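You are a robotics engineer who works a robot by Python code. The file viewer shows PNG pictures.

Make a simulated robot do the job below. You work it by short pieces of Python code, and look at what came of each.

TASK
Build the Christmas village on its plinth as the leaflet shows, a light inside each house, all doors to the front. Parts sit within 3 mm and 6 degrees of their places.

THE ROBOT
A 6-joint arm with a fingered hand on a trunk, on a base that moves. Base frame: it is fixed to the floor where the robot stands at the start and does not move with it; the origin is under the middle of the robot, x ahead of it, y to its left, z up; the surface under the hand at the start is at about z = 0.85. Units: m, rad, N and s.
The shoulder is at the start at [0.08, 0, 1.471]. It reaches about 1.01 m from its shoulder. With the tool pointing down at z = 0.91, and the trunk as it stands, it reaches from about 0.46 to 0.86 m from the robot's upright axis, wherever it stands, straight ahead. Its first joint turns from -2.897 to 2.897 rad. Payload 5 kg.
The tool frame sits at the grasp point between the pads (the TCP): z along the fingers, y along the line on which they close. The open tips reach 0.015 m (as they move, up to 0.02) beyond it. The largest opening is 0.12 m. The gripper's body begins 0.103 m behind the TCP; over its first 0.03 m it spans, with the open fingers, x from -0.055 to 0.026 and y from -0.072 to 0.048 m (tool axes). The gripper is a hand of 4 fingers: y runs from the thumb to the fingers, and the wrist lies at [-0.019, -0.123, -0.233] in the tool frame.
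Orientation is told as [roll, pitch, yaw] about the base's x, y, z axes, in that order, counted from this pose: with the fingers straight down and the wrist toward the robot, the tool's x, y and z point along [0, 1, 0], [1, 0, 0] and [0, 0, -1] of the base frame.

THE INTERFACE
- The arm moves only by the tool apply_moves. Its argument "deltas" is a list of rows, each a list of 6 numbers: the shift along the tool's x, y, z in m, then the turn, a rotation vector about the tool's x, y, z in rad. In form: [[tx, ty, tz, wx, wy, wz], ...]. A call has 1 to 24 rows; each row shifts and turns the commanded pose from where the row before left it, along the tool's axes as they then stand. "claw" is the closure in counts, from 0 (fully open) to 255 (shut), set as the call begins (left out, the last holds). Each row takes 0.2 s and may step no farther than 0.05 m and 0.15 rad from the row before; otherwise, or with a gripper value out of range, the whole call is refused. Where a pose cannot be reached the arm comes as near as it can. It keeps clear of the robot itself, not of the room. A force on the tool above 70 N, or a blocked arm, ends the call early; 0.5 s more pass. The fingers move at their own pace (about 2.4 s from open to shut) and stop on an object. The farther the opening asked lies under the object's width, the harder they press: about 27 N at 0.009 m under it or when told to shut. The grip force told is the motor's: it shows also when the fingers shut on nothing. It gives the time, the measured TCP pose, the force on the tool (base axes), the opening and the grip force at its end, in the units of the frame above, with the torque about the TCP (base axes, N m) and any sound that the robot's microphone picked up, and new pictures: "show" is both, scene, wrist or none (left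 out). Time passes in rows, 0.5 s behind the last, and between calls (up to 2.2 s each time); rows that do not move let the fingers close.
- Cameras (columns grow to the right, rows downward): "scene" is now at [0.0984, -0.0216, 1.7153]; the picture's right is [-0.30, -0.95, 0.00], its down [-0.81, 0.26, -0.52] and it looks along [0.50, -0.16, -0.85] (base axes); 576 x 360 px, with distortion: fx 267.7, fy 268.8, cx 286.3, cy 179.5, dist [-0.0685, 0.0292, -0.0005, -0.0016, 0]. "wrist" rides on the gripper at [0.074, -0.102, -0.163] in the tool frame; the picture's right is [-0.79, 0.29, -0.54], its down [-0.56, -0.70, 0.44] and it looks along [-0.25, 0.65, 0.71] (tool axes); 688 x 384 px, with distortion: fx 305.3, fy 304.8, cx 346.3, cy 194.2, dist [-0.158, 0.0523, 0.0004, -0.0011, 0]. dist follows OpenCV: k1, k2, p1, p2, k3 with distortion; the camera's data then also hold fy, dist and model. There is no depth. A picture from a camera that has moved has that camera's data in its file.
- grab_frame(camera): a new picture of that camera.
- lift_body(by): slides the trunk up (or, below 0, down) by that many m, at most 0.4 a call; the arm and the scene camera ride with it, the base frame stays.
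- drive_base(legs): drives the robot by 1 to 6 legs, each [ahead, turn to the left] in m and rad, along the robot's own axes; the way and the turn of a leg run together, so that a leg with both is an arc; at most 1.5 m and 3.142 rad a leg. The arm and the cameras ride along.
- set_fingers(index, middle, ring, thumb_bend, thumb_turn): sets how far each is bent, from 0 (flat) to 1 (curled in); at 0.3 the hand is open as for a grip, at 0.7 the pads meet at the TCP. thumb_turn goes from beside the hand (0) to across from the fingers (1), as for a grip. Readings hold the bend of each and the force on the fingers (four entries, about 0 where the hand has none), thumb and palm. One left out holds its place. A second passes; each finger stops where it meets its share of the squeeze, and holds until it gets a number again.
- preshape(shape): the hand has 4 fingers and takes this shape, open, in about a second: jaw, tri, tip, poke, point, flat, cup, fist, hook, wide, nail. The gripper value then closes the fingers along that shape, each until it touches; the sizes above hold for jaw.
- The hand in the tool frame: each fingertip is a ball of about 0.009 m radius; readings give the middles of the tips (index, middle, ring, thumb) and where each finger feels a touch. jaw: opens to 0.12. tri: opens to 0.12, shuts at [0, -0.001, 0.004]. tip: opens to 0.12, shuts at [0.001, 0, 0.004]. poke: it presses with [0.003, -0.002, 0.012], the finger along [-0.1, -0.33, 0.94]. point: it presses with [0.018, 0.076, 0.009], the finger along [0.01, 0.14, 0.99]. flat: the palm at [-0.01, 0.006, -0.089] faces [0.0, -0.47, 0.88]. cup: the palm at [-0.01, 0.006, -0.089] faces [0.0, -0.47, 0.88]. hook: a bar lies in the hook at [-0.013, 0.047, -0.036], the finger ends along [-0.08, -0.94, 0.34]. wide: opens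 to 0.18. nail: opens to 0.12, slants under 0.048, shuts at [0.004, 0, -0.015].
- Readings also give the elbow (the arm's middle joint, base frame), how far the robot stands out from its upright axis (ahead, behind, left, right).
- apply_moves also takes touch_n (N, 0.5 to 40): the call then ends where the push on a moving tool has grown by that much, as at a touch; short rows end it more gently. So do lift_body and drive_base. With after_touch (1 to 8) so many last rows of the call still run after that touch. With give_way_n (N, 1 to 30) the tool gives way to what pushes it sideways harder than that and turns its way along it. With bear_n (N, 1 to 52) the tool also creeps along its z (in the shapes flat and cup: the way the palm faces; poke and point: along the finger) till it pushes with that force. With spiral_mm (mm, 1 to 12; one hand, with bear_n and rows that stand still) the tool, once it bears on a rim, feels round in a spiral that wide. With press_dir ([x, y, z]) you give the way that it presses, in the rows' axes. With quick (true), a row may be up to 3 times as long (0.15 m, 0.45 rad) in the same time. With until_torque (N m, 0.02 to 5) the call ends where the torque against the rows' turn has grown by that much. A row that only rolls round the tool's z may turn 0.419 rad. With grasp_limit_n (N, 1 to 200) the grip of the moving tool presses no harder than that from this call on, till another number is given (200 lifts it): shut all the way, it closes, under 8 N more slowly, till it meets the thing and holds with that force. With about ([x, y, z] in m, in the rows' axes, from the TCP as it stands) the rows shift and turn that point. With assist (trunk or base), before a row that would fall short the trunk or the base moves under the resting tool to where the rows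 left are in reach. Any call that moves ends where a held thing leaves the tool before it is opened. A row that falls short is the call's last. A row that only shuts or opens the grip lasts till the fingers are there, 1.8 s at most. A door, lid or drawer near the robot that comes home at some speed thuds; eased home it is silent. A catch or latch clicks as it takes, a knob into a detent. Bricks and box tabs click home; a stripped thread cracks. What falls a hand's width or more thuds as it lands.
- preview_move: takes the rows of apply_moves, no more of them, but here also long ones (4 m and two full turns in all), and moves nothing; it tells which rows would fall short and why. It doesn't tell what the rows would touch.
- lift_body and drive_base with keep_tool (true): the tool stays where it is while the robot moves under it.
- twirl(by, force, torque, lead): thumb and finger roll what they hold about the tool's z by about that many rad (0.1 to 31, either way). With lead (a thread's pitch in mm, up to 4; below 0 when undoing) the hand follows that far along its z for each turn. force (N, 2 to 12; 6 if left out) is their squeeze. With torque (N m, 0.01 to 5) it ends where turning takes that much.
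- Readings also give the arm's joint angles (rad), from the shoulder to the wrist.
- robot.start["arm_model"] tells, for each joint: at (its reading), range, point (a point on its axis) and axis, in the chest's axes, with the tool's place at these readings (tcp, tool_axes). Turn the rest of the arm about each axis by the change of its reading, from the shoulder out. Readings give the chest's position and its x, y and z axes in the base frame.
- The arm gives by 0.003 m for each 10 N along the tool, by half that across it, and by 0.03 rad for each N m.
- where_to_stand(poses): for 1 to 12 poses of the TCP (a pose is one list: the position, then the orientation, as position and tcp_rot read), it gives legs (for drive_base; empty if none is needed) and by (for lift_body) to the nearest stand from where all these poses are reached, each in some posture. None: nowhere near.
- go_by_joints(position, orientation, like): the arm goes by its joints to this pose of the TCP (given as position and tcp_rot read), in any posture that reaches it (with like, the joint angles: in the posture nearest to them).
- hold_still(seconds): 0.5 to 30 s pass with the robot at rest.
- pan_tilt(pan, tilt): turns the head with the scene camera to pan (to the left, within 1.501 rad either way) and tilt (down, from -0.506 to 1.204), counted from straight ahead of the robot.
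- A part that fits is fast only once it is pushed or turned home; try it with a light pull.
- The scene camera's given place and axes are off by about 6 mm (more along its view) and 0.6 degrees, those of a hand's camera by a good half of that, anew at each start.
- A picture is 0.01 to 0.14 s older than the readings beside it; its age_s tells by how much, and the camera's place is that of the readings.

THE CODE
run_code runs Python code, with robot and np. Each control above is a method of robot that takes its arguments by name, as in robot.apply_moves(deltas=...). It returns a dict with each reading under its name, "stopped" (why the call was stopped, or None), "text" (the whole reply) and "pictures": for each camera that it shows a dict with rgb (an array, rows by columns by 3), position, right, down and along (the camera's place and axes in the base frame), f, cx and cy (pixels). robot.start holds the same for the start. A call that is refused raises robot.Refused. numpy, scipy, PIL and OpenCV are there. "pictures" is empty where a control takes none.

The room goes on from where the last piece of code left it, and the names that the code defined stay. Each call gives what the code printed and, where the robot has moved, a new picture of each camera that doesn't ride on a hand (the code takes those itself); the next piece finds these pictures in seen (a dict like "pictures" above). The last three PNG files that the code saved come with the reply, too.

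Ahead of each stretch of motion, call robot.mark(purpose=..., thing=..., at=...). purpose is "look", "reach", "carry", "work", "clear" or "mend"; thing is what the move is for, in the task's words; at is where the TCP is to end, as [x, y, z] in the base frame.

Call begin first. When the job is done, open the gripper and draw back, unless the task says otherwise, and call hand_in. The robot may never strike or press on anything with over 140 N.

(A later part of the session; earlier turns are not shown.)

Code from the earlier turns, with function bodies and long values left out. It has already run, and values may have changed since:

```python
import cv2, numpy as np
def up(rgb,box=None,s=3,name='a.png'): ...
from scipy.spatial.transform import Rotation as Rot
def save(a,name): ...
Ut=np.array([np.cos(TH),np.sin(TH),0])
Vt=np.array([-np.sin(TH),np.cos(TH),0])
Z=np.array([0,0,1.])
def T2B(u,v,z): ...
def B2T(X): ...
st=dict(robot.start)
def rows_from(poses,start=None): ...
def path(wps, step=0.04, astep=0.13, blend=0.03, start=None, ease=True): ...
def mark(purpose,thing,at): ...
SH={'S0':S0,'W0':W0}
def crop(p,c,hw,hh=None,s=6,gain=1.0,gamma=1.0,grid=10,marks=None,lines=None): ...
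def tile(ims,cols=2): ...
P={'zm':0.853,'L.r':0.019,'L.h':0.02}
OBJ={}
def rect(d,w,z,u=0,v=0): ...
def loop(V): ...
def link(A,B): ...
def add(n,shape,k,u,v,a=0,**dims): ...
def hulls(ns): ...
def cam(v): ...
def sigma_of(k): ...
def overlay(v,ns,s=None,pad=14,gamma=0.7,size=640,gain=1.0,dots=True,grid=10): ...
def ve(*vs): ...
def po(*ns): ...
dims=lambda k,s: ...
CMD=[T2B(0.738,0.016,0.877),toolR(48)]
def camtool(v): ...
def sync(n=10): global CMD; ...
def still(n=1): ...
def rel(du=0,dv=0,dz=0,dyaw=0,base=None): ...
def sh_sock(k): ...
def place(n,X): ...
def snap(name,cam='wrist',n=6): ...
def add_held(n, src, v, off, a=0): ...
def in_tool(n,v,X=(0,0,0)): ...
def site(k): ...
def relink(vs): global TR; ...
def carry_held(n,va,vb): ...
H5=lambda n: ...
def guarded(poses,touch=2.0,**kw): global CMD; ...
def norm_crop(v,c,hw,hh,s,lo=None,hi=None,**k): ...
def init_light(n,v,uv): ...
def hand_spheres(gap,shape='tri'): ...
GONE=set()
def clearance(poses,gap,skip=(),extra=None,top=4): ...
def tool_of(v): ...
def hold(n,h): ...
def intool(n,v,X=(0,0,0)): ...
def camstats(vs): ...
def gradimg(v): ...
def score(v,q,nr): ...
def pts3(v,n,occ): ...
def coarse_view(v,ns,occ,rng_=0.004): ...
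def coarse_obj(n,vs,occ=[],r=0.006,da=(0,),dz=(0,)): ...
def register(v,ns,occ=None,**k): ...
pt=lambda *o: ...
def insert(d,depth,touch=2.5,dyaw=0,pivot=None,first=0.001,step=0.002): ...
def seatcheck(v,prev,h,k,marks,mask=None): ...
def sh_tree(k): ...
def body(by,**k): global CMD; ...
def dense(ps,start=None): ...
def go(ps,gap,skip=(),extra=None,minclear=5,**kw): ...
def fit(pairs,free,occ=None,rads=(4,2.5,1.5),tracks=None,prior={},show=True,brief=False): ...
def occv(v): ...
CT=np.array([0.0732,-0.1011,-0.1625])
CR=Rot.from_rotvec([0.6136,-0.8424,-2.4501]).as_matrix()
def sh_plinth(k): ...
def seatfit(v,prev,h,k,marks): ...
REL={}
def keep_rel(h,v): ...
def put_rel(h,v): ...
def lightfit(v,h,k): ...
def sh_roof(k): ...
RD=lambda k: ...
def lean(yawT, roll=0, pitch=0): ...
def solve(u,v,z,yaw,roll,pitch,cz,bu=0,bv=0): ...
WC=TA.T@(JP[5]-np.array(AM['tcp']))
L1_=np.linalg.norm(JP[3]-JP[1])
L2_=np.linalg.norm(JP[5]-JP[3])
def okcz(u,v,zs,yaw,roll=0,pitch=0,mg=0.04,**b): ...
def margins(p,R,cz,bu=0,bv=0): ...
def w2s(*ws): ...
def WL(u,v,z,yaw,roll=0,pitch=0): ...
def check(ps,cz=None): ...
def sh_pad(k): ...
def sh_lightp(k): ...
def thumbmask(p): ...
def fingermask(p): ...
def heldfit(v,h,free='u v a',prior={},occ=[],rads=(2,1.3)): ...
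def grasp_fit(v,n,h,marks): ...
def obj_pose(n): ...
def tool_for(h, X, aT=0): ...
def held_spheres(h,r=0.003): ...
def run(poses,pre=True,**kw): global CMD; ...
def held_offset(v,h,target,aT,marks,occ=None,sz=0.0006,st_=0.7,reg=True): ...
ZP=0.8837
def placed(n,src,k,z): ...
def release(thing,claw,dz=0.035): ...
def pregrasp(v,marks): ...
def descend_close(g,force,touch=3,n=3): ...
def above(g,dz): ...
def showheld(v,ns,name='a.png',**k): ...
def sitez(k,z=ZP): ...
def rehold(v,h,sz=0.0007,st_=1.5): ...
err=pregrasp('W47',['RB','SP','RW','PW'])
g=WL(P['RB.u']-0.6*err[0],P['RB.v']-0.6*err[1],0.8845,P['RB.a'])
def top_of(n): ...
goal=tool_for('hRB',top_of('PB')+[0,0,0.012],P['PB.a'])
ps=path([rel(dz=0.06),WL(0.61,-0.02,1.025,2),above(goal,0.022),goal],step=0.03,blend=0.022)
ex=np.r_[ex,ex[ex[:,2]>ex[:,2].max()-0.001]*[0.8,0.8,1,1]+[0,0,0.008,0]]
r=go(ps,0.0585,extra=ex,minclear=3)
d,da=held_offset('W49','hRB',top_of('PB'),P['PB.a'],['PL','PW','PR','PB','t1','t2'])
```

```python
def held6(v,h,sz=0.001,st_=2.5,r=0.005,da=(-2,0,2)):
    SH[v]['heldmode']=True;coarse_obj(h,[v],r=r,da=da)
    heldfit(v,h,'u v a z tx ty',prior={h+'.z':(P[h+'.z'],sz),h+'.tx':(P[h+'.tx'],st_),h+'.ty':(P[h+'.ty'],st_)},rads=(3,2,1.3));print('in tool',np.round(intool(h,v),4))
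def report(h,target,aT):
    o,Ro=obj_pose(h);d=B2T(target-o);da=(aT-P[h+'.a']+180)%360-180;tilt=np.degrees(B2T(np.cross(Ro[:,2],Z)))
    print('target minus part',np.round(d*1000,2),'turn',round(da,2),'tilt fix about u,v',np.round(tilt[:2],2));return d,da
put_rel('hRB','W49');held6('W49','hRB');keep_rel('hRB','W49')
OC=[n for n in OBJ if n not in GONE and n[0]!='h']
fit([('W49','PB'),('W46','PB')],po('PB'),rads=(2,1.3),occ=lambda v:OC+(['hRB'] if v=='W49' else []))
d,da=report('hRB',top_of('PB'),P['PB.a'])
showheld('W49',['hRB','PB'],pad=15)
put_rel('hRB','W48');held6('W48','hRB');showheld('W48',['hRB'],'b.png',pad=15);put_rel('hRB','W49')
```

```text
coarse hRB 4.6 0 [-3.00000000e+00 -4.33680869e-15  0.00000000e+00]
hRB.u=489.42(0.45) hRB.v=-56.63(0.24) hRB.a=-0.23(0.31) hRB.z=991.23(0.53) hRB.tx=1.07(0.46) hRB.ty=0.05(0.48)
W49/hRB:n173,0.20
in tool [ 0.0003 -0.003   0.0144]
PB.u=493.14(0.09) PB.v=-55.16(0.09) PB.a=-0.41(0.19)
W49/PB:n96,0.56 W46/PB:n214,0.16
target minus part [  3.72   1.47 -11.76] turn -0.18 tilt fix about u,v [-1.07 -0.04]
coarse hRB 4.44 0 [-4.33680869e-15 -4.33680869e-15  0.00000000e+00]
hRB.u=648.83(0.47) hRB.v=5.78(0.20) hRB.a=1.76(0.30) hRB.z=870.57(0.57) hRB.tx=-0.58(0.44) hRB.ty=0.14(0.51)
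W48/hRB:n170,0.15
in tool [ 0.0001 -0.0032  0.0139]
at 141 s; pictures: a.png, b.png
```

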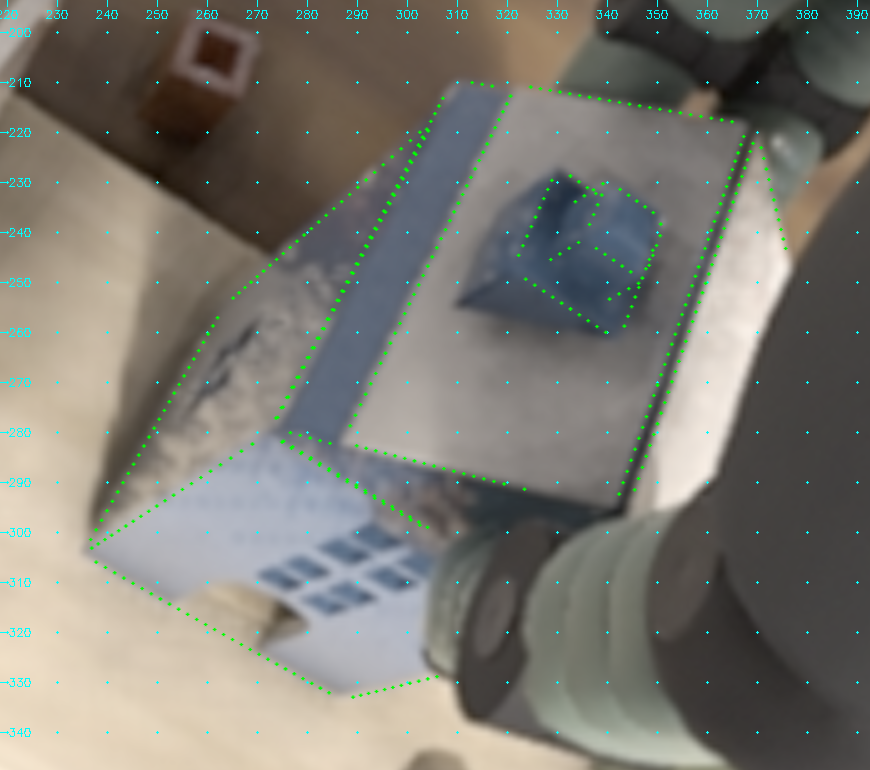

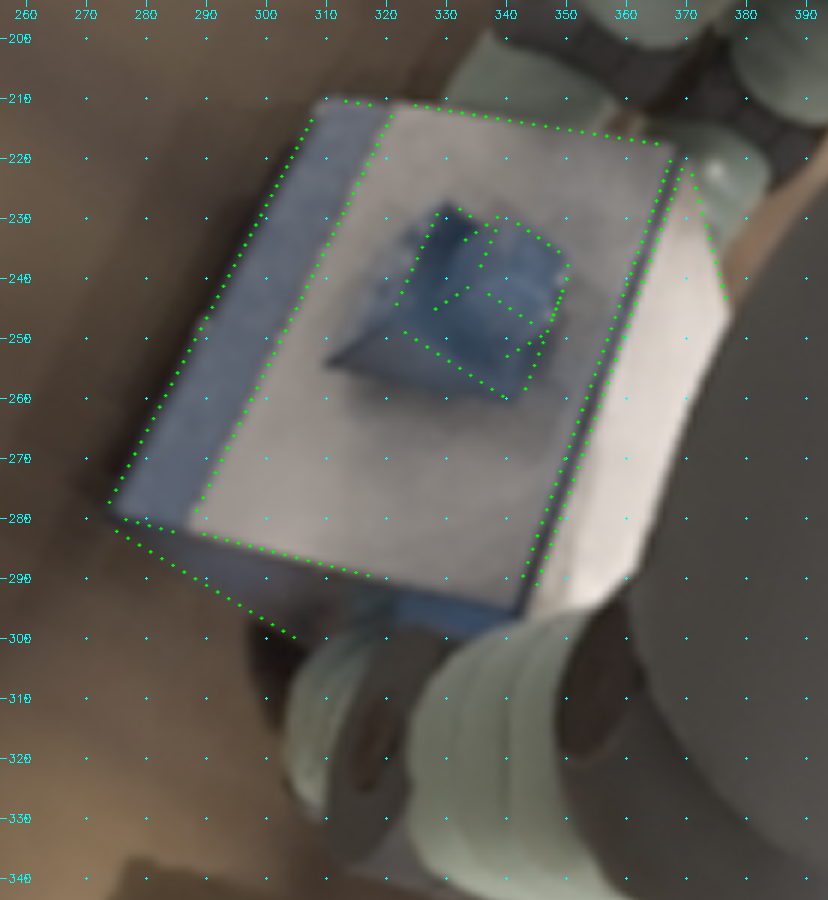

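```python
P['PB.z']=ZP;P['PW.z']=ZP;P['PR.z']=ZP;P['PG.z']=ZP
fit([('W49','PB')],po('PB'),rads=(2,1.3),occ=OC+['hRB'],prior={'PB.a':(-0.35,0.2)})
d,da=report('hRB',top_of('PB'),P['PB.a'])
def insert(d,depth,touch=2.5,dyaw=0,pivot=None,first=0.001,step=0.002,tilt=(0,0)):
    Rz=Rot.from_rotvec(np.radians(dyaw)*Z+np.radians(tilt[0])*Ut+np.radians(tilt[1])*Vt).as_matrix()
    w=CMD[0]-pivot if pivot is not None else np.zeros(3)
    a=(CMD[0]+T2B(d[0],d[1],-first)+Rz@w-w,Rz@CMD[1]);n=int(np.ceil((depth-first)/step))
    return guarded([a]+[rel(dz=-(depth-first)*k/n,base=a) for k in range(1,n+1)],touch)
r=insert(d,0.017,touch=4,first=0.001,tilt=(-0.7,0),pivot=obj_pose('hRB')[0])
def hover(v,h,target,aT,marks,show=(),**k):
    snap(v);put_rel(h,v);register(v,marks,occ=[n for n in OBJ if n not in GONE and n[0]!='h']+[h]);put_rel(h,v);held6(v,h,**k)
    out=report(h,target() if callable(target) else target,aT);showheld(v,[h]+list(show),pad=15);up(SH[v]['rgb'],None,2,'b.png');return out
d,da=hover('W50','hRB',top_of('PB'),P['PB.a'],['PL','PW','PR','PB','t1','t2'],show=['PB'],r=0.002,sz=0.0006)
```

```text
PB.u=493.34(0.17) PB.v=-54.56(0.15) PB.a=-0.30(0.17)
W49/PB:n96,0.19
target minus part [  3.92   2.07 -12.45] turn -0.07 tilt fix about u,v [-1.07 -0.04]
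t 143.1 T [ 0.4963 -0.0554  0.994 ] rpyT [-0.52  0.    0.87] F [0.7, -0.8, 0.7] tq [0.01, -0.02, 0.03] gap 0.0519 grip 10.3 ff [5.5, 5.3, 0.0, 0.1, 10.0, 0.0] chest 1.5538 stopped: stopped in row 9: the force on the tool changed by as much as was asked; the commanded pose now lies on the row's line, as far along as the tool got {}
sync [ 0.4958 -0.0531  0.9944] vs old [-0.42 -0.46  4.49] [ 0.03  0.07 -0.02] rms 0.93
[[0.0116, 0.0341, 0.0049], [-0.0111, 0.0338, 0.0059], [-0.0323, -0.0049, -0.0787], [-0.0004, -0.0377, 0.0029]] [[0.0125, 0.0267, 0.0049], [-0.011, 0.0272, 0.0053], None, [0.0, -0.0312, 0.0031]]
coarse W50 [0.5 1.  0. ] 5.23
W50.e0=0.36(0.19) W50.e1=0.60(0.21) W50.e2=0.01(0.20) W50.e3=-1.15(0.72) W50.e4=0.27(0.86) W50.e5=-0.43(0.58)
W50/PL:n222,0.17 W50/PW:n303,0.18 W50/PR:n176,0.34 W50/PB:n74,0.24 W50/t1:n40,0.27 W50/t2:n40,0.26
coarse hRB 4.58 0 [-0.4 -0.2  0. ]
hRB.u=493.88(0.39) hRB.v=-54.31(0.23) hRB.a=0.10(0.30) hRB.z=980.34(0.44) hRB.tx=0.00(0.45) hRB.ty=-0.20(0.45)
W50/hRB:n173,0.20
in tool [-0.     -0.0031  0.0143]
target minus part [-0.53 -0.25 -1.55] turn -0.4 tilt fix about u,v [-0.   0.2]
at 143 s; pictures: scene, a.png, b.png
```

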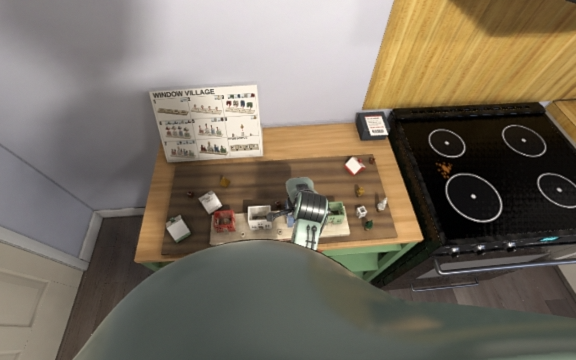

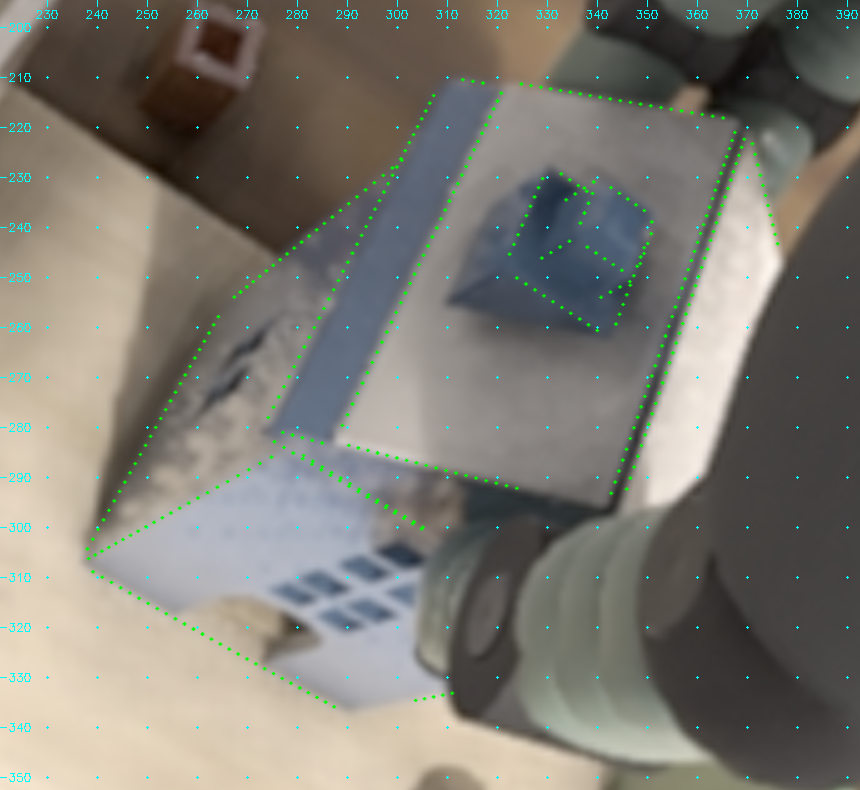

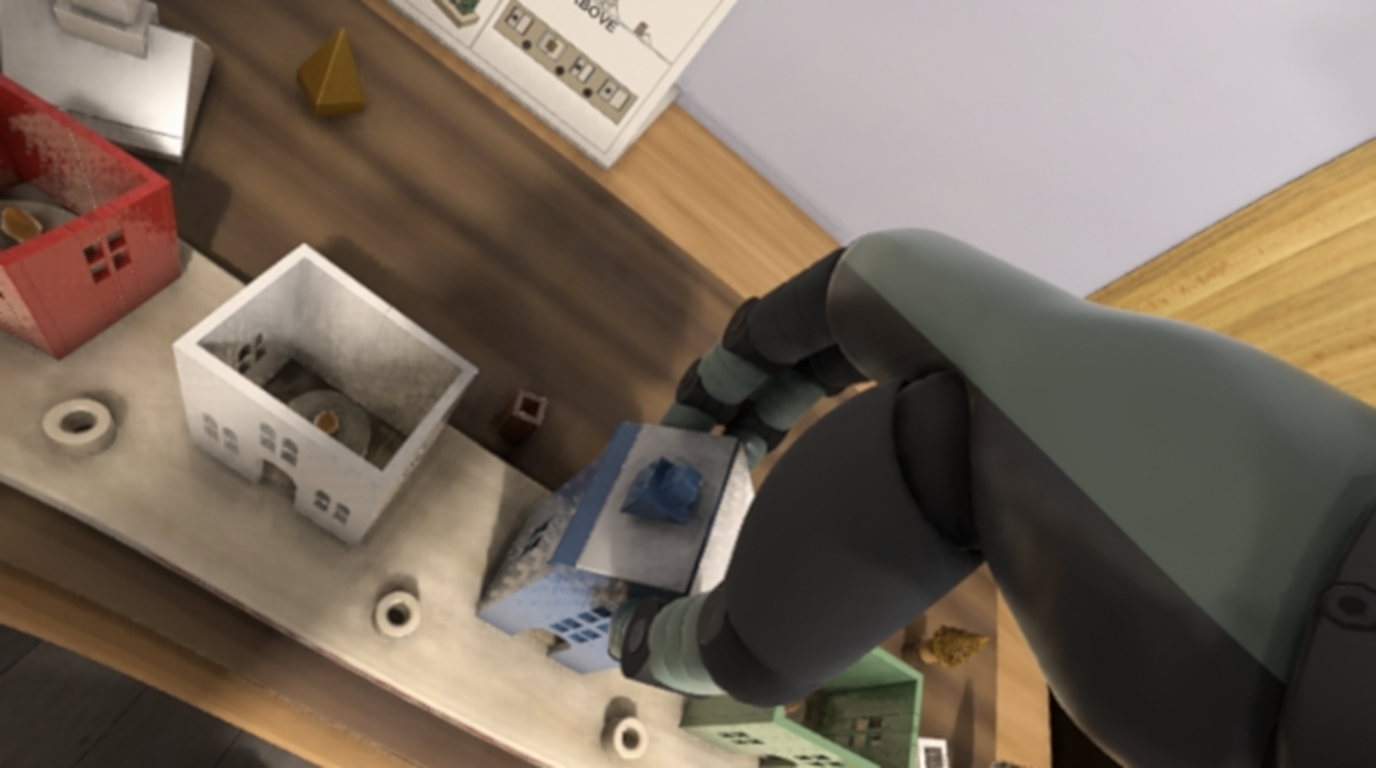

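```python
def placed_like(n,h,z=None):
    OBJ[n]=OBJ[h]
    for k in 'uva': P[n+'.'+k]=P[h+'.'+k]
    P[n+'.z']=z if z is not None else P[h+'.z']
placed_like('QB','hRB',0.9793)
r=release('blue roof',100,dz=0.04)
snap('W51');register('W51',['PL','PW','PR','PB','t1','t2'])
fit([('W51','QB')],po('QB')+['QB.z'],rads=(2,1.3));print(B2T(top_of('PB')));save(overlay('W51',['QB','PB'],size=700),'a.png')
fit([(v,'RR') for v in ('W19','W20','W27','W28','W30','W36')],po('RR')+dims('RR','wh'),rads=(2,1.3),occ=[])
def arm_pts(p,R,cz):
    s=np.array([0.0803,-0.0014,cz]);w=p+R@WC;dv=w-s;D=np.linalg.norm(dv);e1=dv/D;e2=Z-e1*(e1@Z);e2/=np.linalg.norm(e2)
    a=min((L1_**2-L2_**2+D*D)/(2*D),L1_);e=s+a*e1-np.sqrt(L1_**2-a*a)*e2;return s,e,w
def arm_clear(ps,cz=None):
    cz=cz or st['chest position'][2];X=[]
    for p,R in ps:
        s,e,w=arm_pts(p,R,cz);X+=[s+(e-s)*t for t in np.linspace(0.4,1,5)]+[e+(w-e)*t for t in np.linspace(0,1,10)]+[w+(p+R@[-0.02,-0.03,-0.11]-w)*0.0]
    X=np.array(X);out={n:min((X@E[:,:3].T+E[:,3]).max(1).min() for E in hulls([n]))-0.065 for n in OBJ if n not in GONE and n[0]!='h'}
    return [(n,round(float(out[n])*1000)) for n in sorted(out,key=out.get)[:2]]
print(arm_pts(CMD[0],CMD[1],st['chest position'][2])[1],st['elbow'])
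for ro,pi in ((-22,6),(-22,10),(-26,0),(-26,5),(-26,8),(-30,5)):
    o=okcz(P['RR.u'],P['RR.v'],(0.887,0.925),P['RR.a'],ro,pi,mg=0.06);g=WL(P['RR.u'],P['RR.v'],0.887,P['RR.a'],ro,pi)
    print(ro,pi,o,o and arm_clear([g],o[1]-0.01),clearance([g],0.075,skip=['RR'],top=2),'mat',round((min((g[0]+hand_spheres(0.06)[:,:3]@g[1].T)[:,2]-hand_spheres(0.06)[:,3])-P['zm'])*1000,1))
```

```text
t 145.5 T [ 0.4961 -0.054   1.033 ] rpyT [-0.52  0.    0.75] F [0.0, 0.6, -0.2] tq [-0.01, 0.0, 0.0] gap 0.0725 grip 0.0 ff [0.0, 0.0, 0.1, 0.0, 0.1, 0.1] chest 1.5538 stopped: None {}
coarse W51 [-0.5  0.5  0. ] 5.27
W51.e0=-0.08(0.25) W51.e1=0.56(0.28) W51.e2=0.17(0.26) W51.e3=0.60(0.82) W51.e4=-1.01(0.94) W51.e5=-1.16(0.71)
W51/PL:n210,0.14 W51/PW:n231,0.16 W51/PR:n107,0.36 W51/PB:n51,0.21 W51/t1:n40,0.19 W51/t2:n40,0.20
QB.u=493.31(0.34) QB.v=-54.38(0.23) QB.a=-0.21(0.30) QB.z=980.44(0.63)
W51/QB:n176,0.19
[ 0.49334476 -0.05455874  0.97878463]
RR.u=716.36(0.18) RR.v=-330.12(0.30) RR.a=-150.24(0.27) RR.w=74.08(0.73) RR.h=36.44(0.33)
W19/RR:n95,0.56 W20/RR:n29,0.57 W27/RR:n86,0.39 W28/RR:n71,0.45 W30/RR:n122,0.56 W36/RR:n12,0.58
[0.07041144 0.00433706 1.1449591 ] [0.0732, 0.0084, 1.1455]
-22 6 (1.26, 1.35) [('QB', 41), ('PB', 75)] [('TGo', 48), ('C2', 53)] mat 2.0
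-22 10 (1.26, 1.39) [('QB', 53), ('PB', 80)] [('TGo', 44), ('C2', 52)] mat -0.4
-26 0 (1.25, 1.3) [('QB', 19), ('PB', 54)] [('TGo', 49), ('C2', 55)] mat 5.2
-26 5 (1.25, 1.36) [('QB', 36), ('PB', 68)] [('TGo', 45), ('C2', 53)] mat 2.2
-26 8 (1.25, 1.39) [('QB', 44), ('PB', 74)] [('TGo', 42), ('C2', 52)] mat 0.4
-30 5 (1.23, 1.38) [('QB', 33), ('PB', 65)] [('TGo', 42), ('C2', 53)] mat 1.8
at 145 s; pictures: scene, a.png
```

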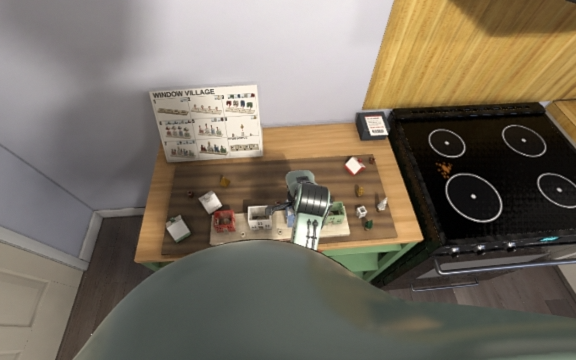

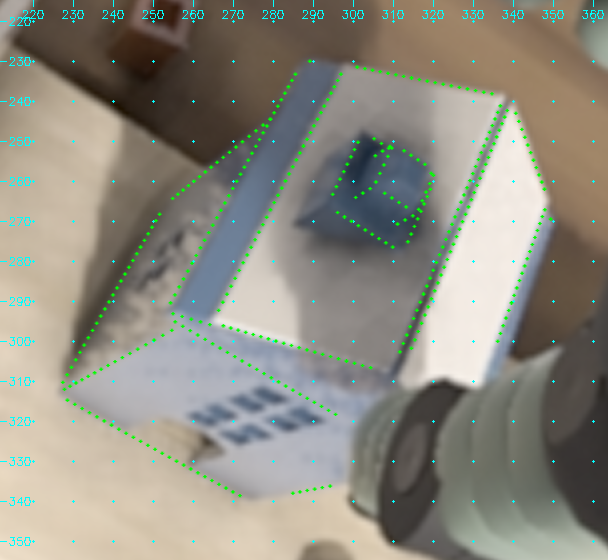

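```python
RO,PI=-23,6
def grasp_pose(n,zc,yaw,ro=0,pi=0):
    R=lean(yaw,ro,pi);return (T2B(P[n+'.u'],P[n+'.v'],zc)-R@[0,-0.0005,0.0045],R)
gRR=grasp_pose('RR',0.8868,P['RR.a'],RO,PI);print(B2T(gRR[0]),okcz(*B2T(gRR[0])[:2],(0.89,0.93),P['RR.a'],RO,PI,mg=0.05))
DROP=0.2
pre=above(gRR,0.038+DROP)
ps=path([WL(0.60,-0.17,1.075,-45,-14,3),WL(0.69,-0.29,1.11,-105,-22,5),pre],step=0.04,astep=0.148)
print(len(ps),check(ps),check([gRR,above(gRR,0.038)],1.554-DROP),clearance(dense(ps),0.075),arm_clear(ps),arm_clear([gRR,above(gRR,0.04)],1.554-DROP))
print(robot.preview_move(deltas=rows_from(ps))['text'])
```

```text
[ 0.7146589  -0.32910199  0.89087147] (1.26, 1.37)
19 (0.23, 0.0237) (0.232, 0.0119) [('QB', 7), ('PB', 41), ('PW', 67), ('PG', 68)] [('QB', 126), ('PB', 147)] [('QB', 45), ('PB', 79)]
every row is in reach
fingertips at the last pose, as now bent (base frame): [[0.581, -0.512, 1.124], [0.575, -0.492, 1.115], [0.605, -0.431, 1.176], [0.665, -0.471, 1.13]]
at 145 s; pictures: scene
```

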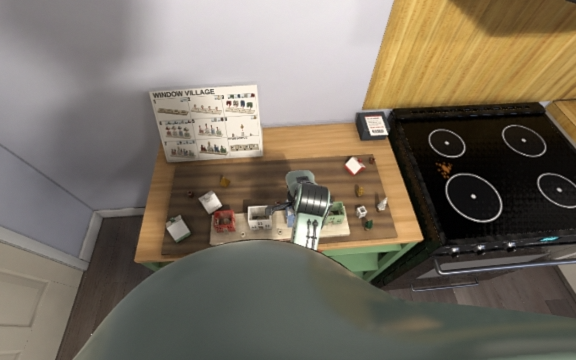

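```python
ps=path([WL(0.515,-0.075,1.062,-10,-3,1),WL(0.60,-0.17,1.085,-48,-14,3),WL(0.69,-0.29,1.115,-105,-22,5),pre],step=0.04,astep=0.148)
mark('reach','red roof',gRR[0])
r=go(ps,0.075,claw=92)
r=body(-DROP)
snap('W52');up(SH['W52']['rgb'],None,2,'a.png');S52=snap('S52','scene');save(crop(S52,(345,135),75,60,s=7,gamma=0.8),'b.png');save(overlay('W52',['RR','C2'],size=900),'c.png')
```

```text
rows 19 clear [('QB', 10), ('PB', 44), ('PW', 65), ('PG', 70)] ik (0.229, 0.0237)
t 149.8 T [ 0.7151 -0.33    1.1284] rpyT [  22.92    5.33 -147.7 ] F [-0.3, -0.1, -0.4] tq [0.03, 0.0, -0.01] gap 0.0759 grip 0.0 ff [0.1, 0.0, 0.0, 0.1, 0.1, 0.1] chest 1.5539 stopped: None {}
t 152.7 T [ 0.7138 -0.3301  0.9271] rpyT [  22.92    5.33 -147.7 ] F [0.9, -0.2, 0.7] tq [-0.03, -0.03, -0.02] gap 0.0759 grip 0.1 ff [0.0, 0.0, 0.1, 0.1, 0.0, 0.0] chest 1.3548 stopped: None {}
sync [ 0.7145 -0.3306  0.9278] vs old [-0.11 -1.45 -1.93] [ 0.05 -0.15  0.05] rms 0.94
at 153 s; pictures: scene, a.png, b.png, c.png
```

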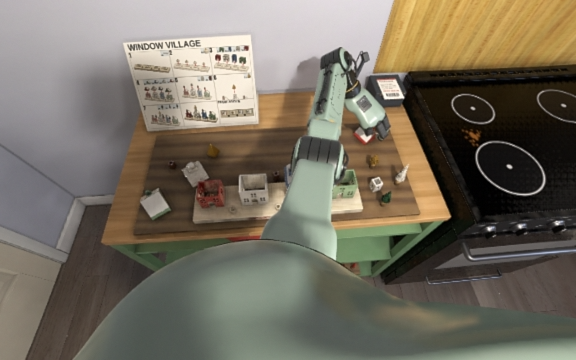

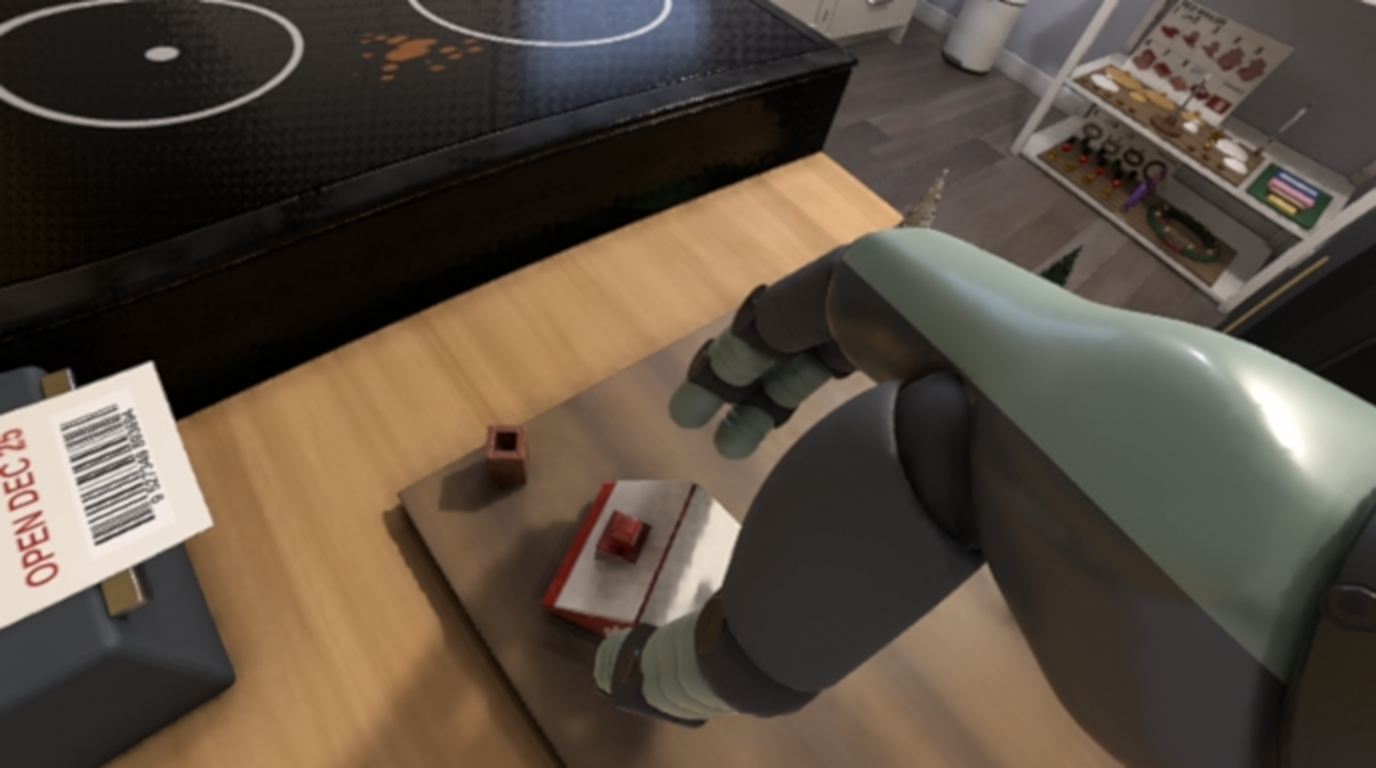

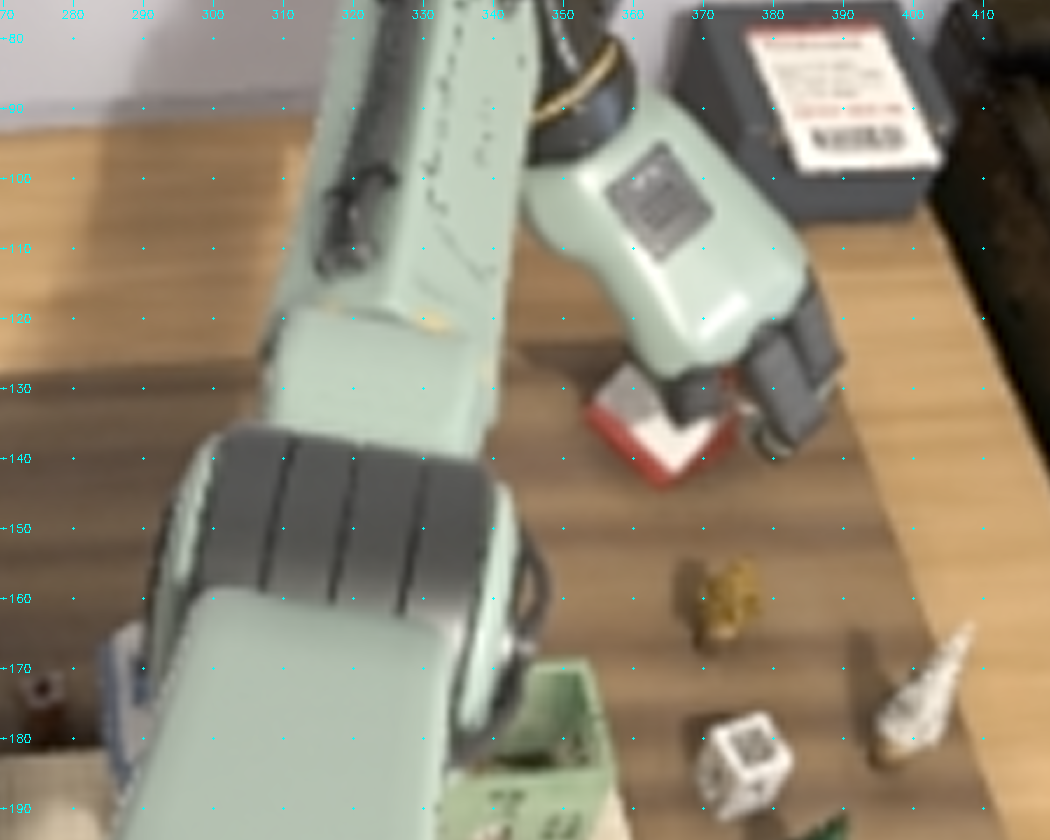

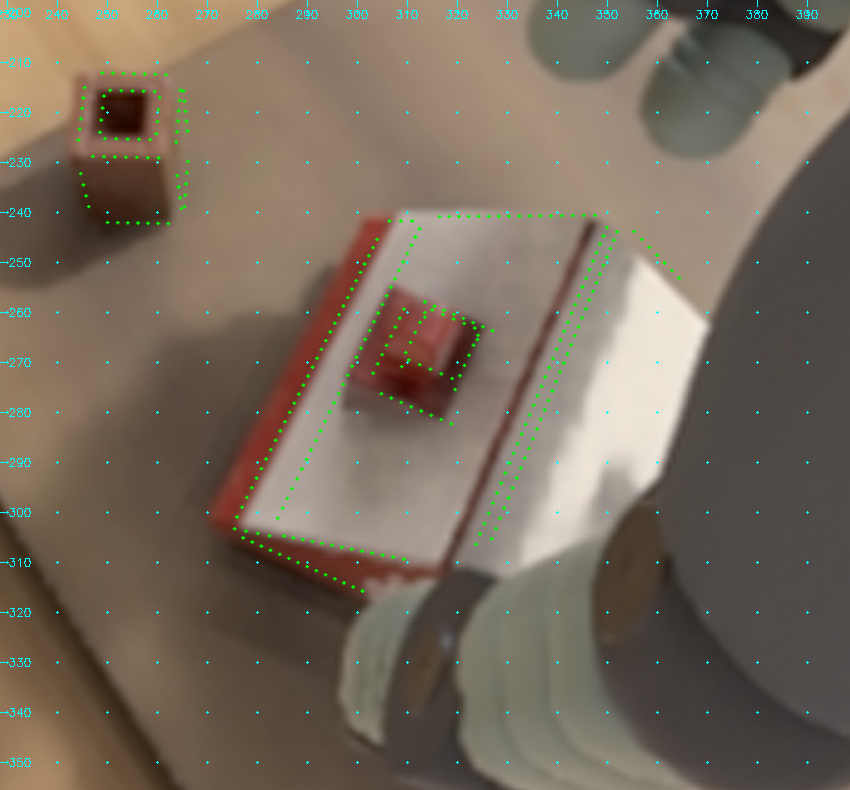

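```python
def sh_roof(k):
    d,w,h=P['RF.d'],P[k+'.w'],P[k+'.h'];e=P['RF.e'];A=rect(d,w,0);L=np.hypot(w/2,h-e);nn=np.array([0,(h-e)/L,w/2/L])*P['RF.t'];E=loop(A);pcs=[A,rect(d,w,e)]
    for s in (1,-1):
        f=1-P[k+'.s']/L;top=np.array([0,0,h]);lo=np.array([0,s*w/2*f,e+(h-e)*(1-f)]);n_=nn*[1,s,1];x=np.array([d/2,0,0])
        Q=np.array([top+x+n_,top-x+n_,lo-x+n_,lo+x+n_]);E+=loop(Q);pcs.append(Q)
        E+=link(np.array([lo+x,lo-x]),np.array([[d/2,s*w/2,e],[-d/2,s*w/2,e]]))
    H=[np.concatenate(pcs)];j='RW' if k=='RW' else 'RF'
    sv,sh_=P[k+'.sv'],P[k+'.sh'];sw,pw,ph=[P[j+'.'+x] for x in('sw','pw','ph')]
    S=rect(sw,sw,sh_,0,sv);G=rect(pw,pw,sh_+ph,0,sv);G0=rect(pw,pw,sh_,0,sv)
    S0=S.copy();S0[:,2]=np.minimum(sh_-1e-4,e+(h-e)*(1-np.abs(S[:,1])/(w/2))+P['RF.t']*1.35)
    E+=loop(S)+loop(G)+link(G,G0)+link(S,S0);H+=[np.r_[S,rect(sw,sw,0.002,0,sv)],np.r_[G,G0]]
    return E,H
P['RF.d']=0.0585;P['RF.sw']=0.016;P['RF.pw']=0.0086;P['RF.ph']=0.0075;P['RW.ph']=0.0075;P['RW.pw']=0.017
for k in ('RB','RR','RG','RW'): P[k+'.s']=0.009
P['RG.w']=0.0945;P['RW.w']=0.0845;P['RR.sh']=0.031;P['RR.h']=0.036;P['RG.sh']=0.036
add('RB0','roof','RB',0.65332,0.0057,3.08);P['RB0.z']=0.8692;GONE.add('RB0')
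cam('W52');coarse_view('W52',['RR','C2'],['RR'])
RV={'RB0':['W2','W3','W7','W8','W15','W22','W24','W47'],'RG':['W0','W4','W5','W6','W33','W34','W35','W38'],'RW':['W0','W1','W2','W4','W5','W6','W9','W11','W33','W34','W36','W37','W49','W50'],'RR':['W19','W20','W27','W28','W30','W52']}
prs=[(v,n) for n in RV for v in RV[n]]+[('W52','C2'),('W19','C2')]
fr=po(*RV)+[n+'.z' for n in RV]+[k+'.'+x for k in ('RB','RR','RG','RW') for x in ('w','h','s','sv','sh')]+['RF.'+x for x in 'd e t sw pw ph'.split()]+['RW.sw','RW.pw','RW.ph']+po('C2')+ve('W52','W47','W36','W37')
fit(prs,fr,rads=(3,2,1.3,1.3),occ=lambda v:['PR'] if v in('W49','W50','W38') else [],prior={n+'.z':(0.8695,0.0005) for n in RV},brief=True)
save(tile([overlay('W52',['RR','C2']),overlay('W34',['RG']),overlay('W37',['RW']),overlay('W34',['RW']),overlay('W47',['RB0']),overlay('W19',['RR'])],3),'a.png')
err=B2T(tool_of('W52')[0]-CMD[0]);print(err*1000)
```

```text
coarse W52 [ 3.5  0.  -2. ] 4.71
RB0.u=653.28(0.04) RB0.v=5.67(0.03) RB0.a=3.04(0.07) RG.u=499.48(0.08) RG.v=375.90(0.08) RG.a=-58.07(0.07) RW.u=598.59(0.07) RW.v=264.67(0.05) RW.a=-56.37(0.08) RR.u=717.23(0.14) RR.v=-331.56(0.17) RR.a=-150.43(0.17) RB0.z=869.08(0.14) RG.z=869.66(0.18) RW.z=868.76(0.12) RR.z=868.61(0.16) RB.w=63.98(0.17) RB.h=31.19(0.20) RB.s=8.91(0.13) RB.sv=13.92(0.07) RB.sh=28.32(0.23) RR.w=75.06(0.44) RR.h=36.15(0.26) RR.s=9.13(0.20) RR.sv=16.62(0.22) RR.sh=30.99(0.47) RG.w=91.92(0.18) RG.h=44.03(0.17) RG.s=7.33(0.12) RG.sv=20.79(0.20) RG.sh=35.66(0.29) RW.w=83.86(0.19) RW.h=41.92(0.16) RW.s=9.68(0.12) RW.sv=-0.12(0.10) RW.sh=44.34(0.19) RF.d=58.31(0.04) RF.e=3.14(0.16) RF.t=1.16(0.04) RF.sw=15.99(0.09) RF.pw=8.97(0.12) RF.ph=8.30(0.23) RW.sw=25.99(0.10) RW.pw=17.71(0.13) RW.ph=8.00(0.24) C2.u=737.81(0.31) C2.v=-411.19(0.26) C2.a=-35.87(1.84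)
W0/RG:n177,0.52 W33/RG:n270,0.41 W35/RG:n249,0.40 W38/RG:n84,0.45 W1/RW:n198,0.32 W2/RW:n125,0.41 W37/RW:n287,0.32 W50/RW:n116,0.36 W19/RR:n94,0.42
[-1.41259279 -1.07692823  0.92945851]
at 153 s; pictures: a.png
```

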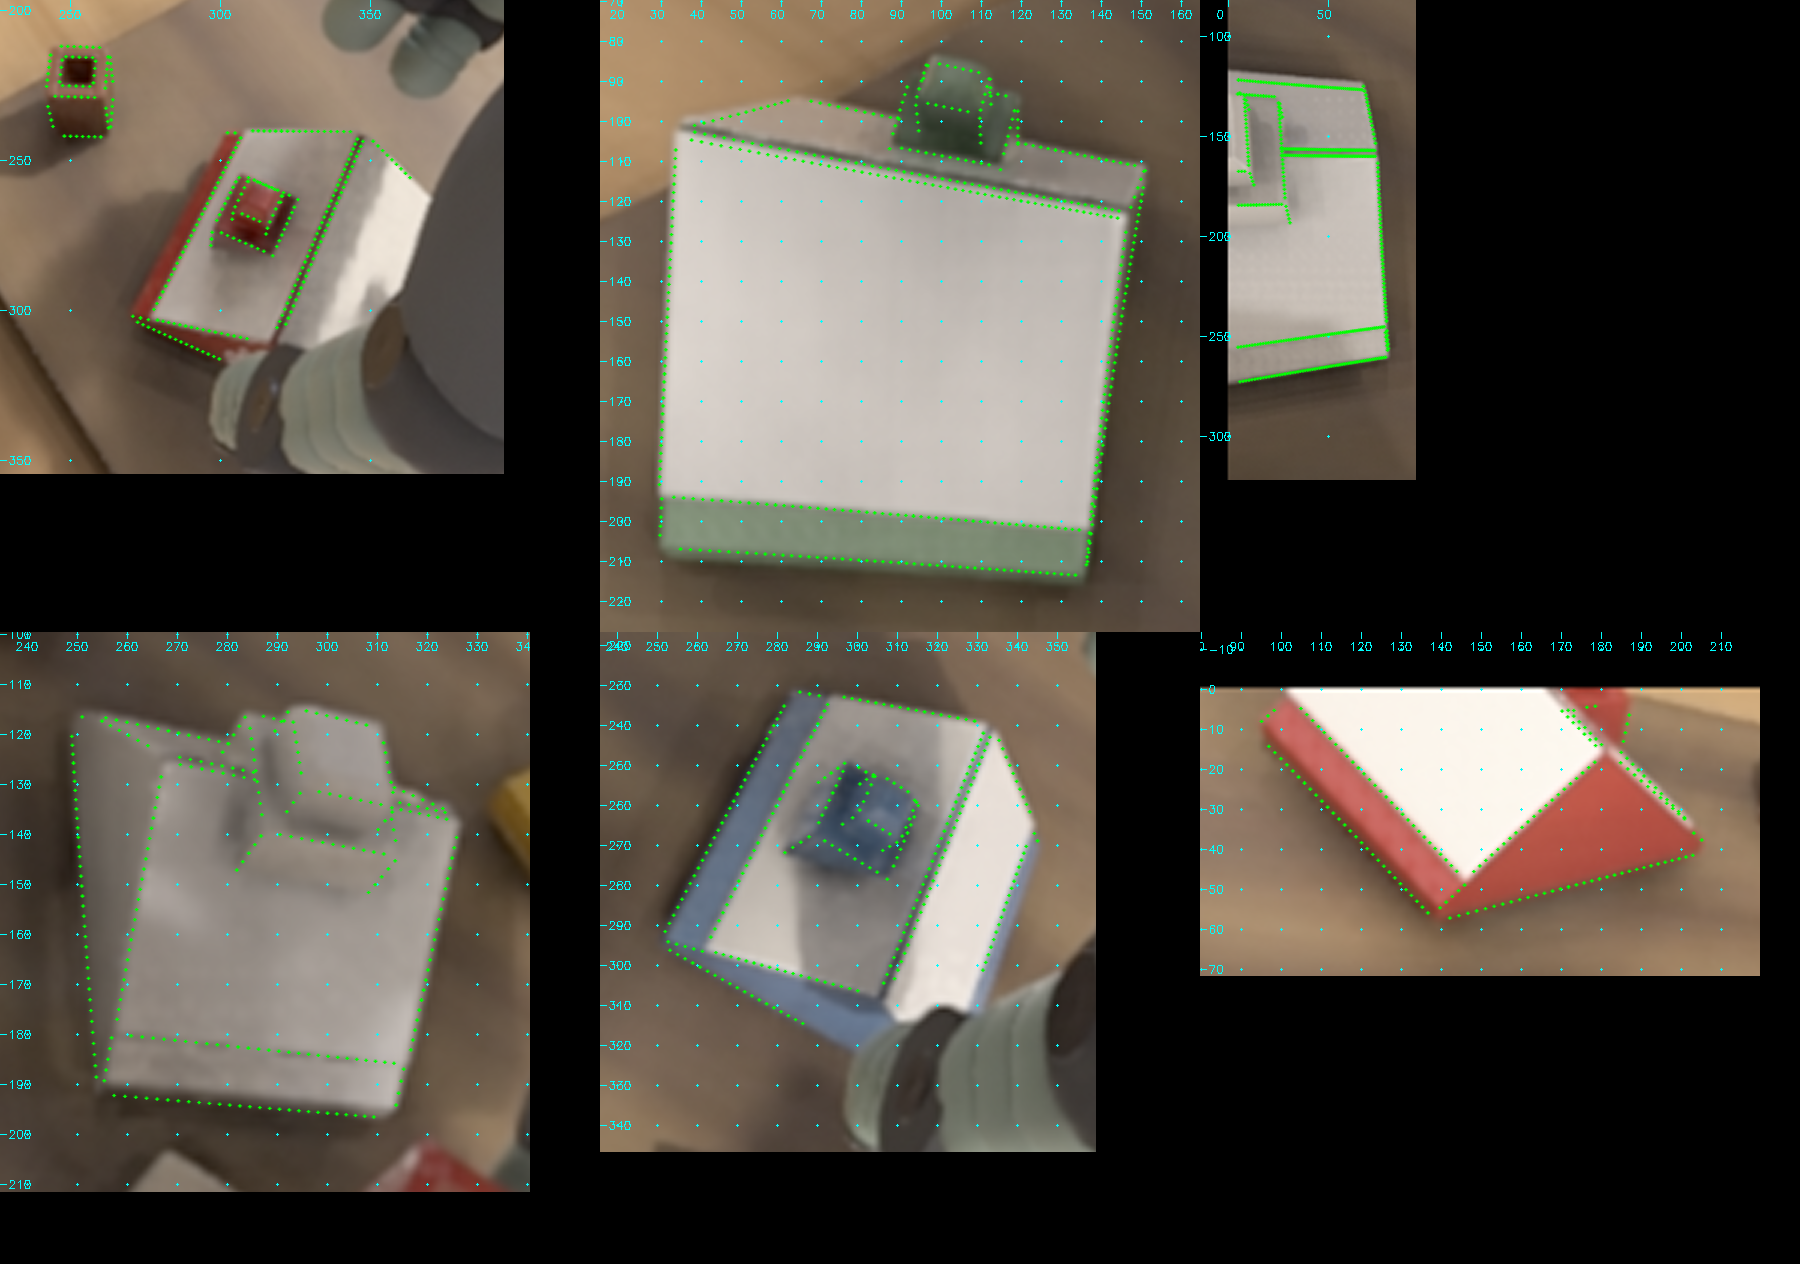

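```python
P['RG.w']=0.094;P['RG.s']=0.009;P['RR.w']=0.0742
gRR=grasp_pose('RR',0.8868,P['RR.a'],RO,PI);g=(gRR[0]-T2B(*(err*[0.7,0.7,0])),gRR[1])
print(robot.preview_move(deltas=rows_from([g]))['text'])
r=descend_close(g,10)
assert 0.049<r['finger_gap']<0.062
snap('W53');register('W53',['C2'],rng_=0.002);hold('RR','hRR');held6('W53','hRR',r=0.005);keep_rel('hRR','W53');showheld('W53',['hRR'],pad=20)
```

```text
every row is in reach
fingertips at the last pose, as now bent (base frame): [[0.581, -0.513, 0.886], [0.575, -0.492, 0.878], [0.607, -0.432, 0.938], [0.668, -0.471, 0.893]]
t 155.0 T [ 0.7161 -0.3296  0.891 ] rpyT [  22.92    5.44 -148.16] F [-0.3, 0.5, -0.1] tq [0.0, -0.02, -0.02] gap 0.0759 grip 0.1 ff [0.0, 0.1, 0.1, 0.0, 0.0, 0.1] chest 1.3548 stopped: None {}
[[0.0123, 0.0471, 0.0049], [-0.0111, 0.047, 0.0044], [-0.0329, -0.0083, -0.065], [0.0, -0.0484, 0.0032]] None
t 157.1 T [ 0.7164 -0.3297  0.891 ] rpyT [  22.92    5.44 -148.16] F [0.4, -0.4, -0.4] tq [-0.02, -0.01, 0.02] gap 0.0536 grip 9.8 ff [4.7, 4.3, 0.0, 0.0, 9.1, 0.0] chest 1.3548 stopped: None {}
[[0.011, 0.0352, 0.0053], [-0.0125, 0.0347, 0.0038], [-0.0318, -0.0066, -0.074], [0.0005, -0.0381, 0.0029]] [[0.0114, 0.0287, 0.0052], [-0.0119, 0.0273, 0.0048], None, [-0.0002, -0.0306, 0.0029]]
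coarse W53 [ 0.  -0.5  0. ] 4.34
W53.e0=0.03(0.36) W53.e1=-0.18(0.33) W53.e2=-0.02(0.57) W53.e3=0.29(1.33) W53.e4=0.04(1.31) W53.e5=0.07(1.48)
W53/C2:n43,0.20
coarse hRR 5.57 0 [1.  0.5 0. ]
hRR.u=718.48(0.28) hRR.v=-330.66(0.27) hRR.a=-150.59(0.25) hRR.z=869.23(0.60) hRR.tx=-0.14(0.32) hRR.ty=0.25(0.47)
W53/hRR:n160,0.12
in tool [-0.0071 -0.0007  0.0198]
at 157 s; pictures: scene, a.png
```

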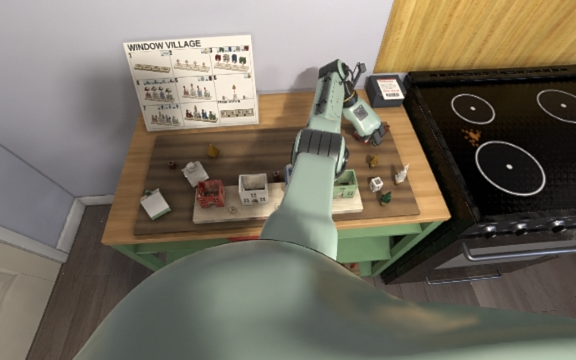

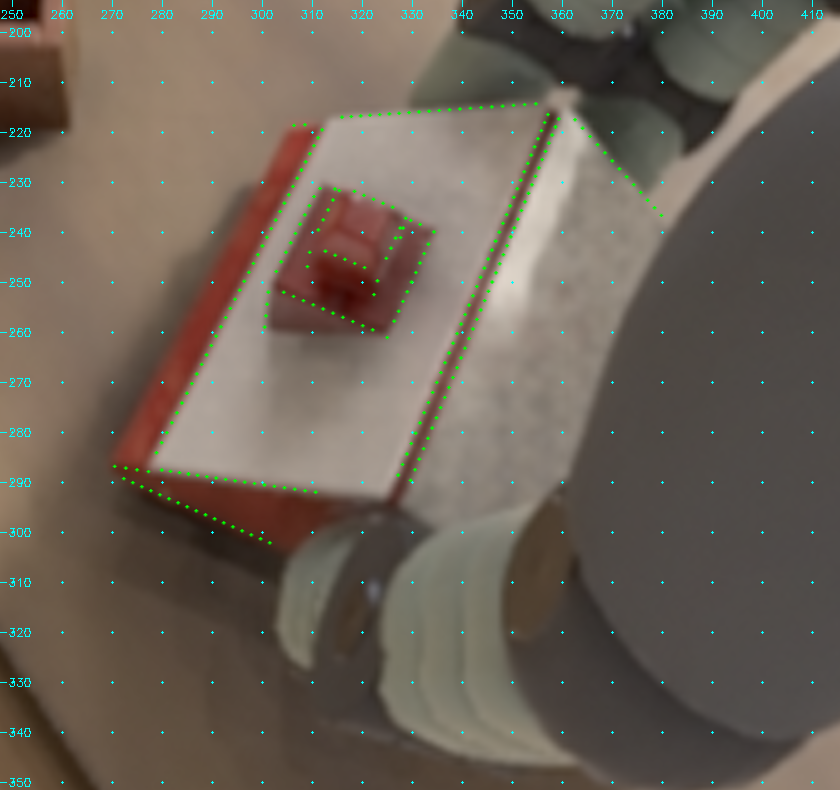

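```python
def plug_spheres(h,depth=0.008):
    Ro=CR.T@REL[h][0];to=CT+CR.T@REL[h][1];w=P[OBJ[h][1]+'.w']-0.017;A=rect(0.047,w,-depth);X=np.concatenate([A*(1-t)+np.roll(A,1,0)*t for t in (0,0.25,0.5,0.75)])
    return np.r_[held_spheres(h),np.c_[to+X@Ro.T,np.zeros(len(X))]]
goal=tool_for('hRR',top_of('PR')+[0,0,0.012],P['PR.a'])
mark('carry','red roof',goal[0]-[0,0,0.012])
r=body(0.175)
rehold('W54','hRR');goal=tool_for('hRR',top_of('PR')+[0,0,0.012],P['PR.a'])
ps=path([WL(0.68,-0.13,1.065,-90,RO,PI),WL(0.58,0.15,1.03,-22,RO,PI),above(goal,0.03),goal],step=0.04,astep=0.148,blend=0.022)
print(arm_clear(ps))
r=go(ps,0.0585,extra=plug_spheres('hRR'),minclear=3);print(r['fingertips'])
d,da=hover('W55','hRR',lambda:top_of('PR'),P['PR.a'],['PL','PR','RG','RW','t1','PW'],show=['PR'],r=0.003,sz=0.0006)
```

```text
t 160.0 T [ 0.7166 -0.3302  1.0646] rpyT [  22.92    5.27 -148.16] F [-0.2, 0.0, -0.7] tq [0.03, 0.03, 0.0] gap 0.0528 grip 9.5 ff [4.5, 4.8, 0.0, 0.0, 9.2, 0.0] chest 1.5279 stopped: None {}
sync [ 0.717  -0.3296  1.0656] vs old [0.45 0.16 1.59] [ 0.04 -0.12  0.04] rms 0.93
hRR.u=719.24(0.26) hRR.v=-330.14(0.24) hRR.a=-150.07(0.25) hRR.z=1044.21(0.50) hRR.tx=0.08(0.31) hRR.ty=-0.59(0.49)
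W54/hRR:n157,0.13
in tool [-0.0072 -0.0007  0.0199] tilt before [-0.23  0.15]
[('QB', 97), ('PB', 125)]
rows 20 clear [('PR', 4), ('PW', 28), ('L1p', 29), ('t1', 50)] ik (0.274, 0.0269)
t 164.6 T [0.4954 0.1933 0.9755] rpyT [22.98  5.84  2.07] F [0.1, 0.0, -0.1] tq [0.0, 0.0, 0.0] gap 0.0525 grip 10.6 ff [4.3, 4.8, 0.0, 0.0, 9.0, 0.0] chest 1.528 stopped: None {}
[[0.011, 0.0352, 0.0053], [-0.011, 0.0348, 0.0053], [-0.0326, -0.005, -0.0778], [0.0001, -0.0382, 0.0034]]
coarse W55 [1.  0.5 0. ] 5.16
W55.e0=0.99(0.32) W55.e1=0.29(0.29) W55.e2=0.19(0.20) W55.e3=-2.18(1.03) W55.e4=0.15(1.01) W55.e5=-1.39(0.67)
W55/PL:n96,0.24 W55/PR:n21,0.86 W55/RG:n180,0.43 W55/RW:n117,0.55 W55/t1:n34,0.30 W55/PW:n100,0.12
coarse hRR 4.94 0 [-0.3  0.3  0. ]
hRR.u=492.35(0.34) hRR.v=194.76(0.17) hRR.a=0.30(0.26) hRR.z=953.27(0.48) hRR.tx=0.03(0.31) hRR.ty=0.90(0.53)
W55/hRR:n158,0.17
in tool [-0.007  -0.0011  0.0202]
target minus part [  1.17  -0.41 -10.41] turn -0.01 tilt fix about u,v [-0.03 -0.9 ]
at 165 s; pictures: scene, a.png, b.png
```

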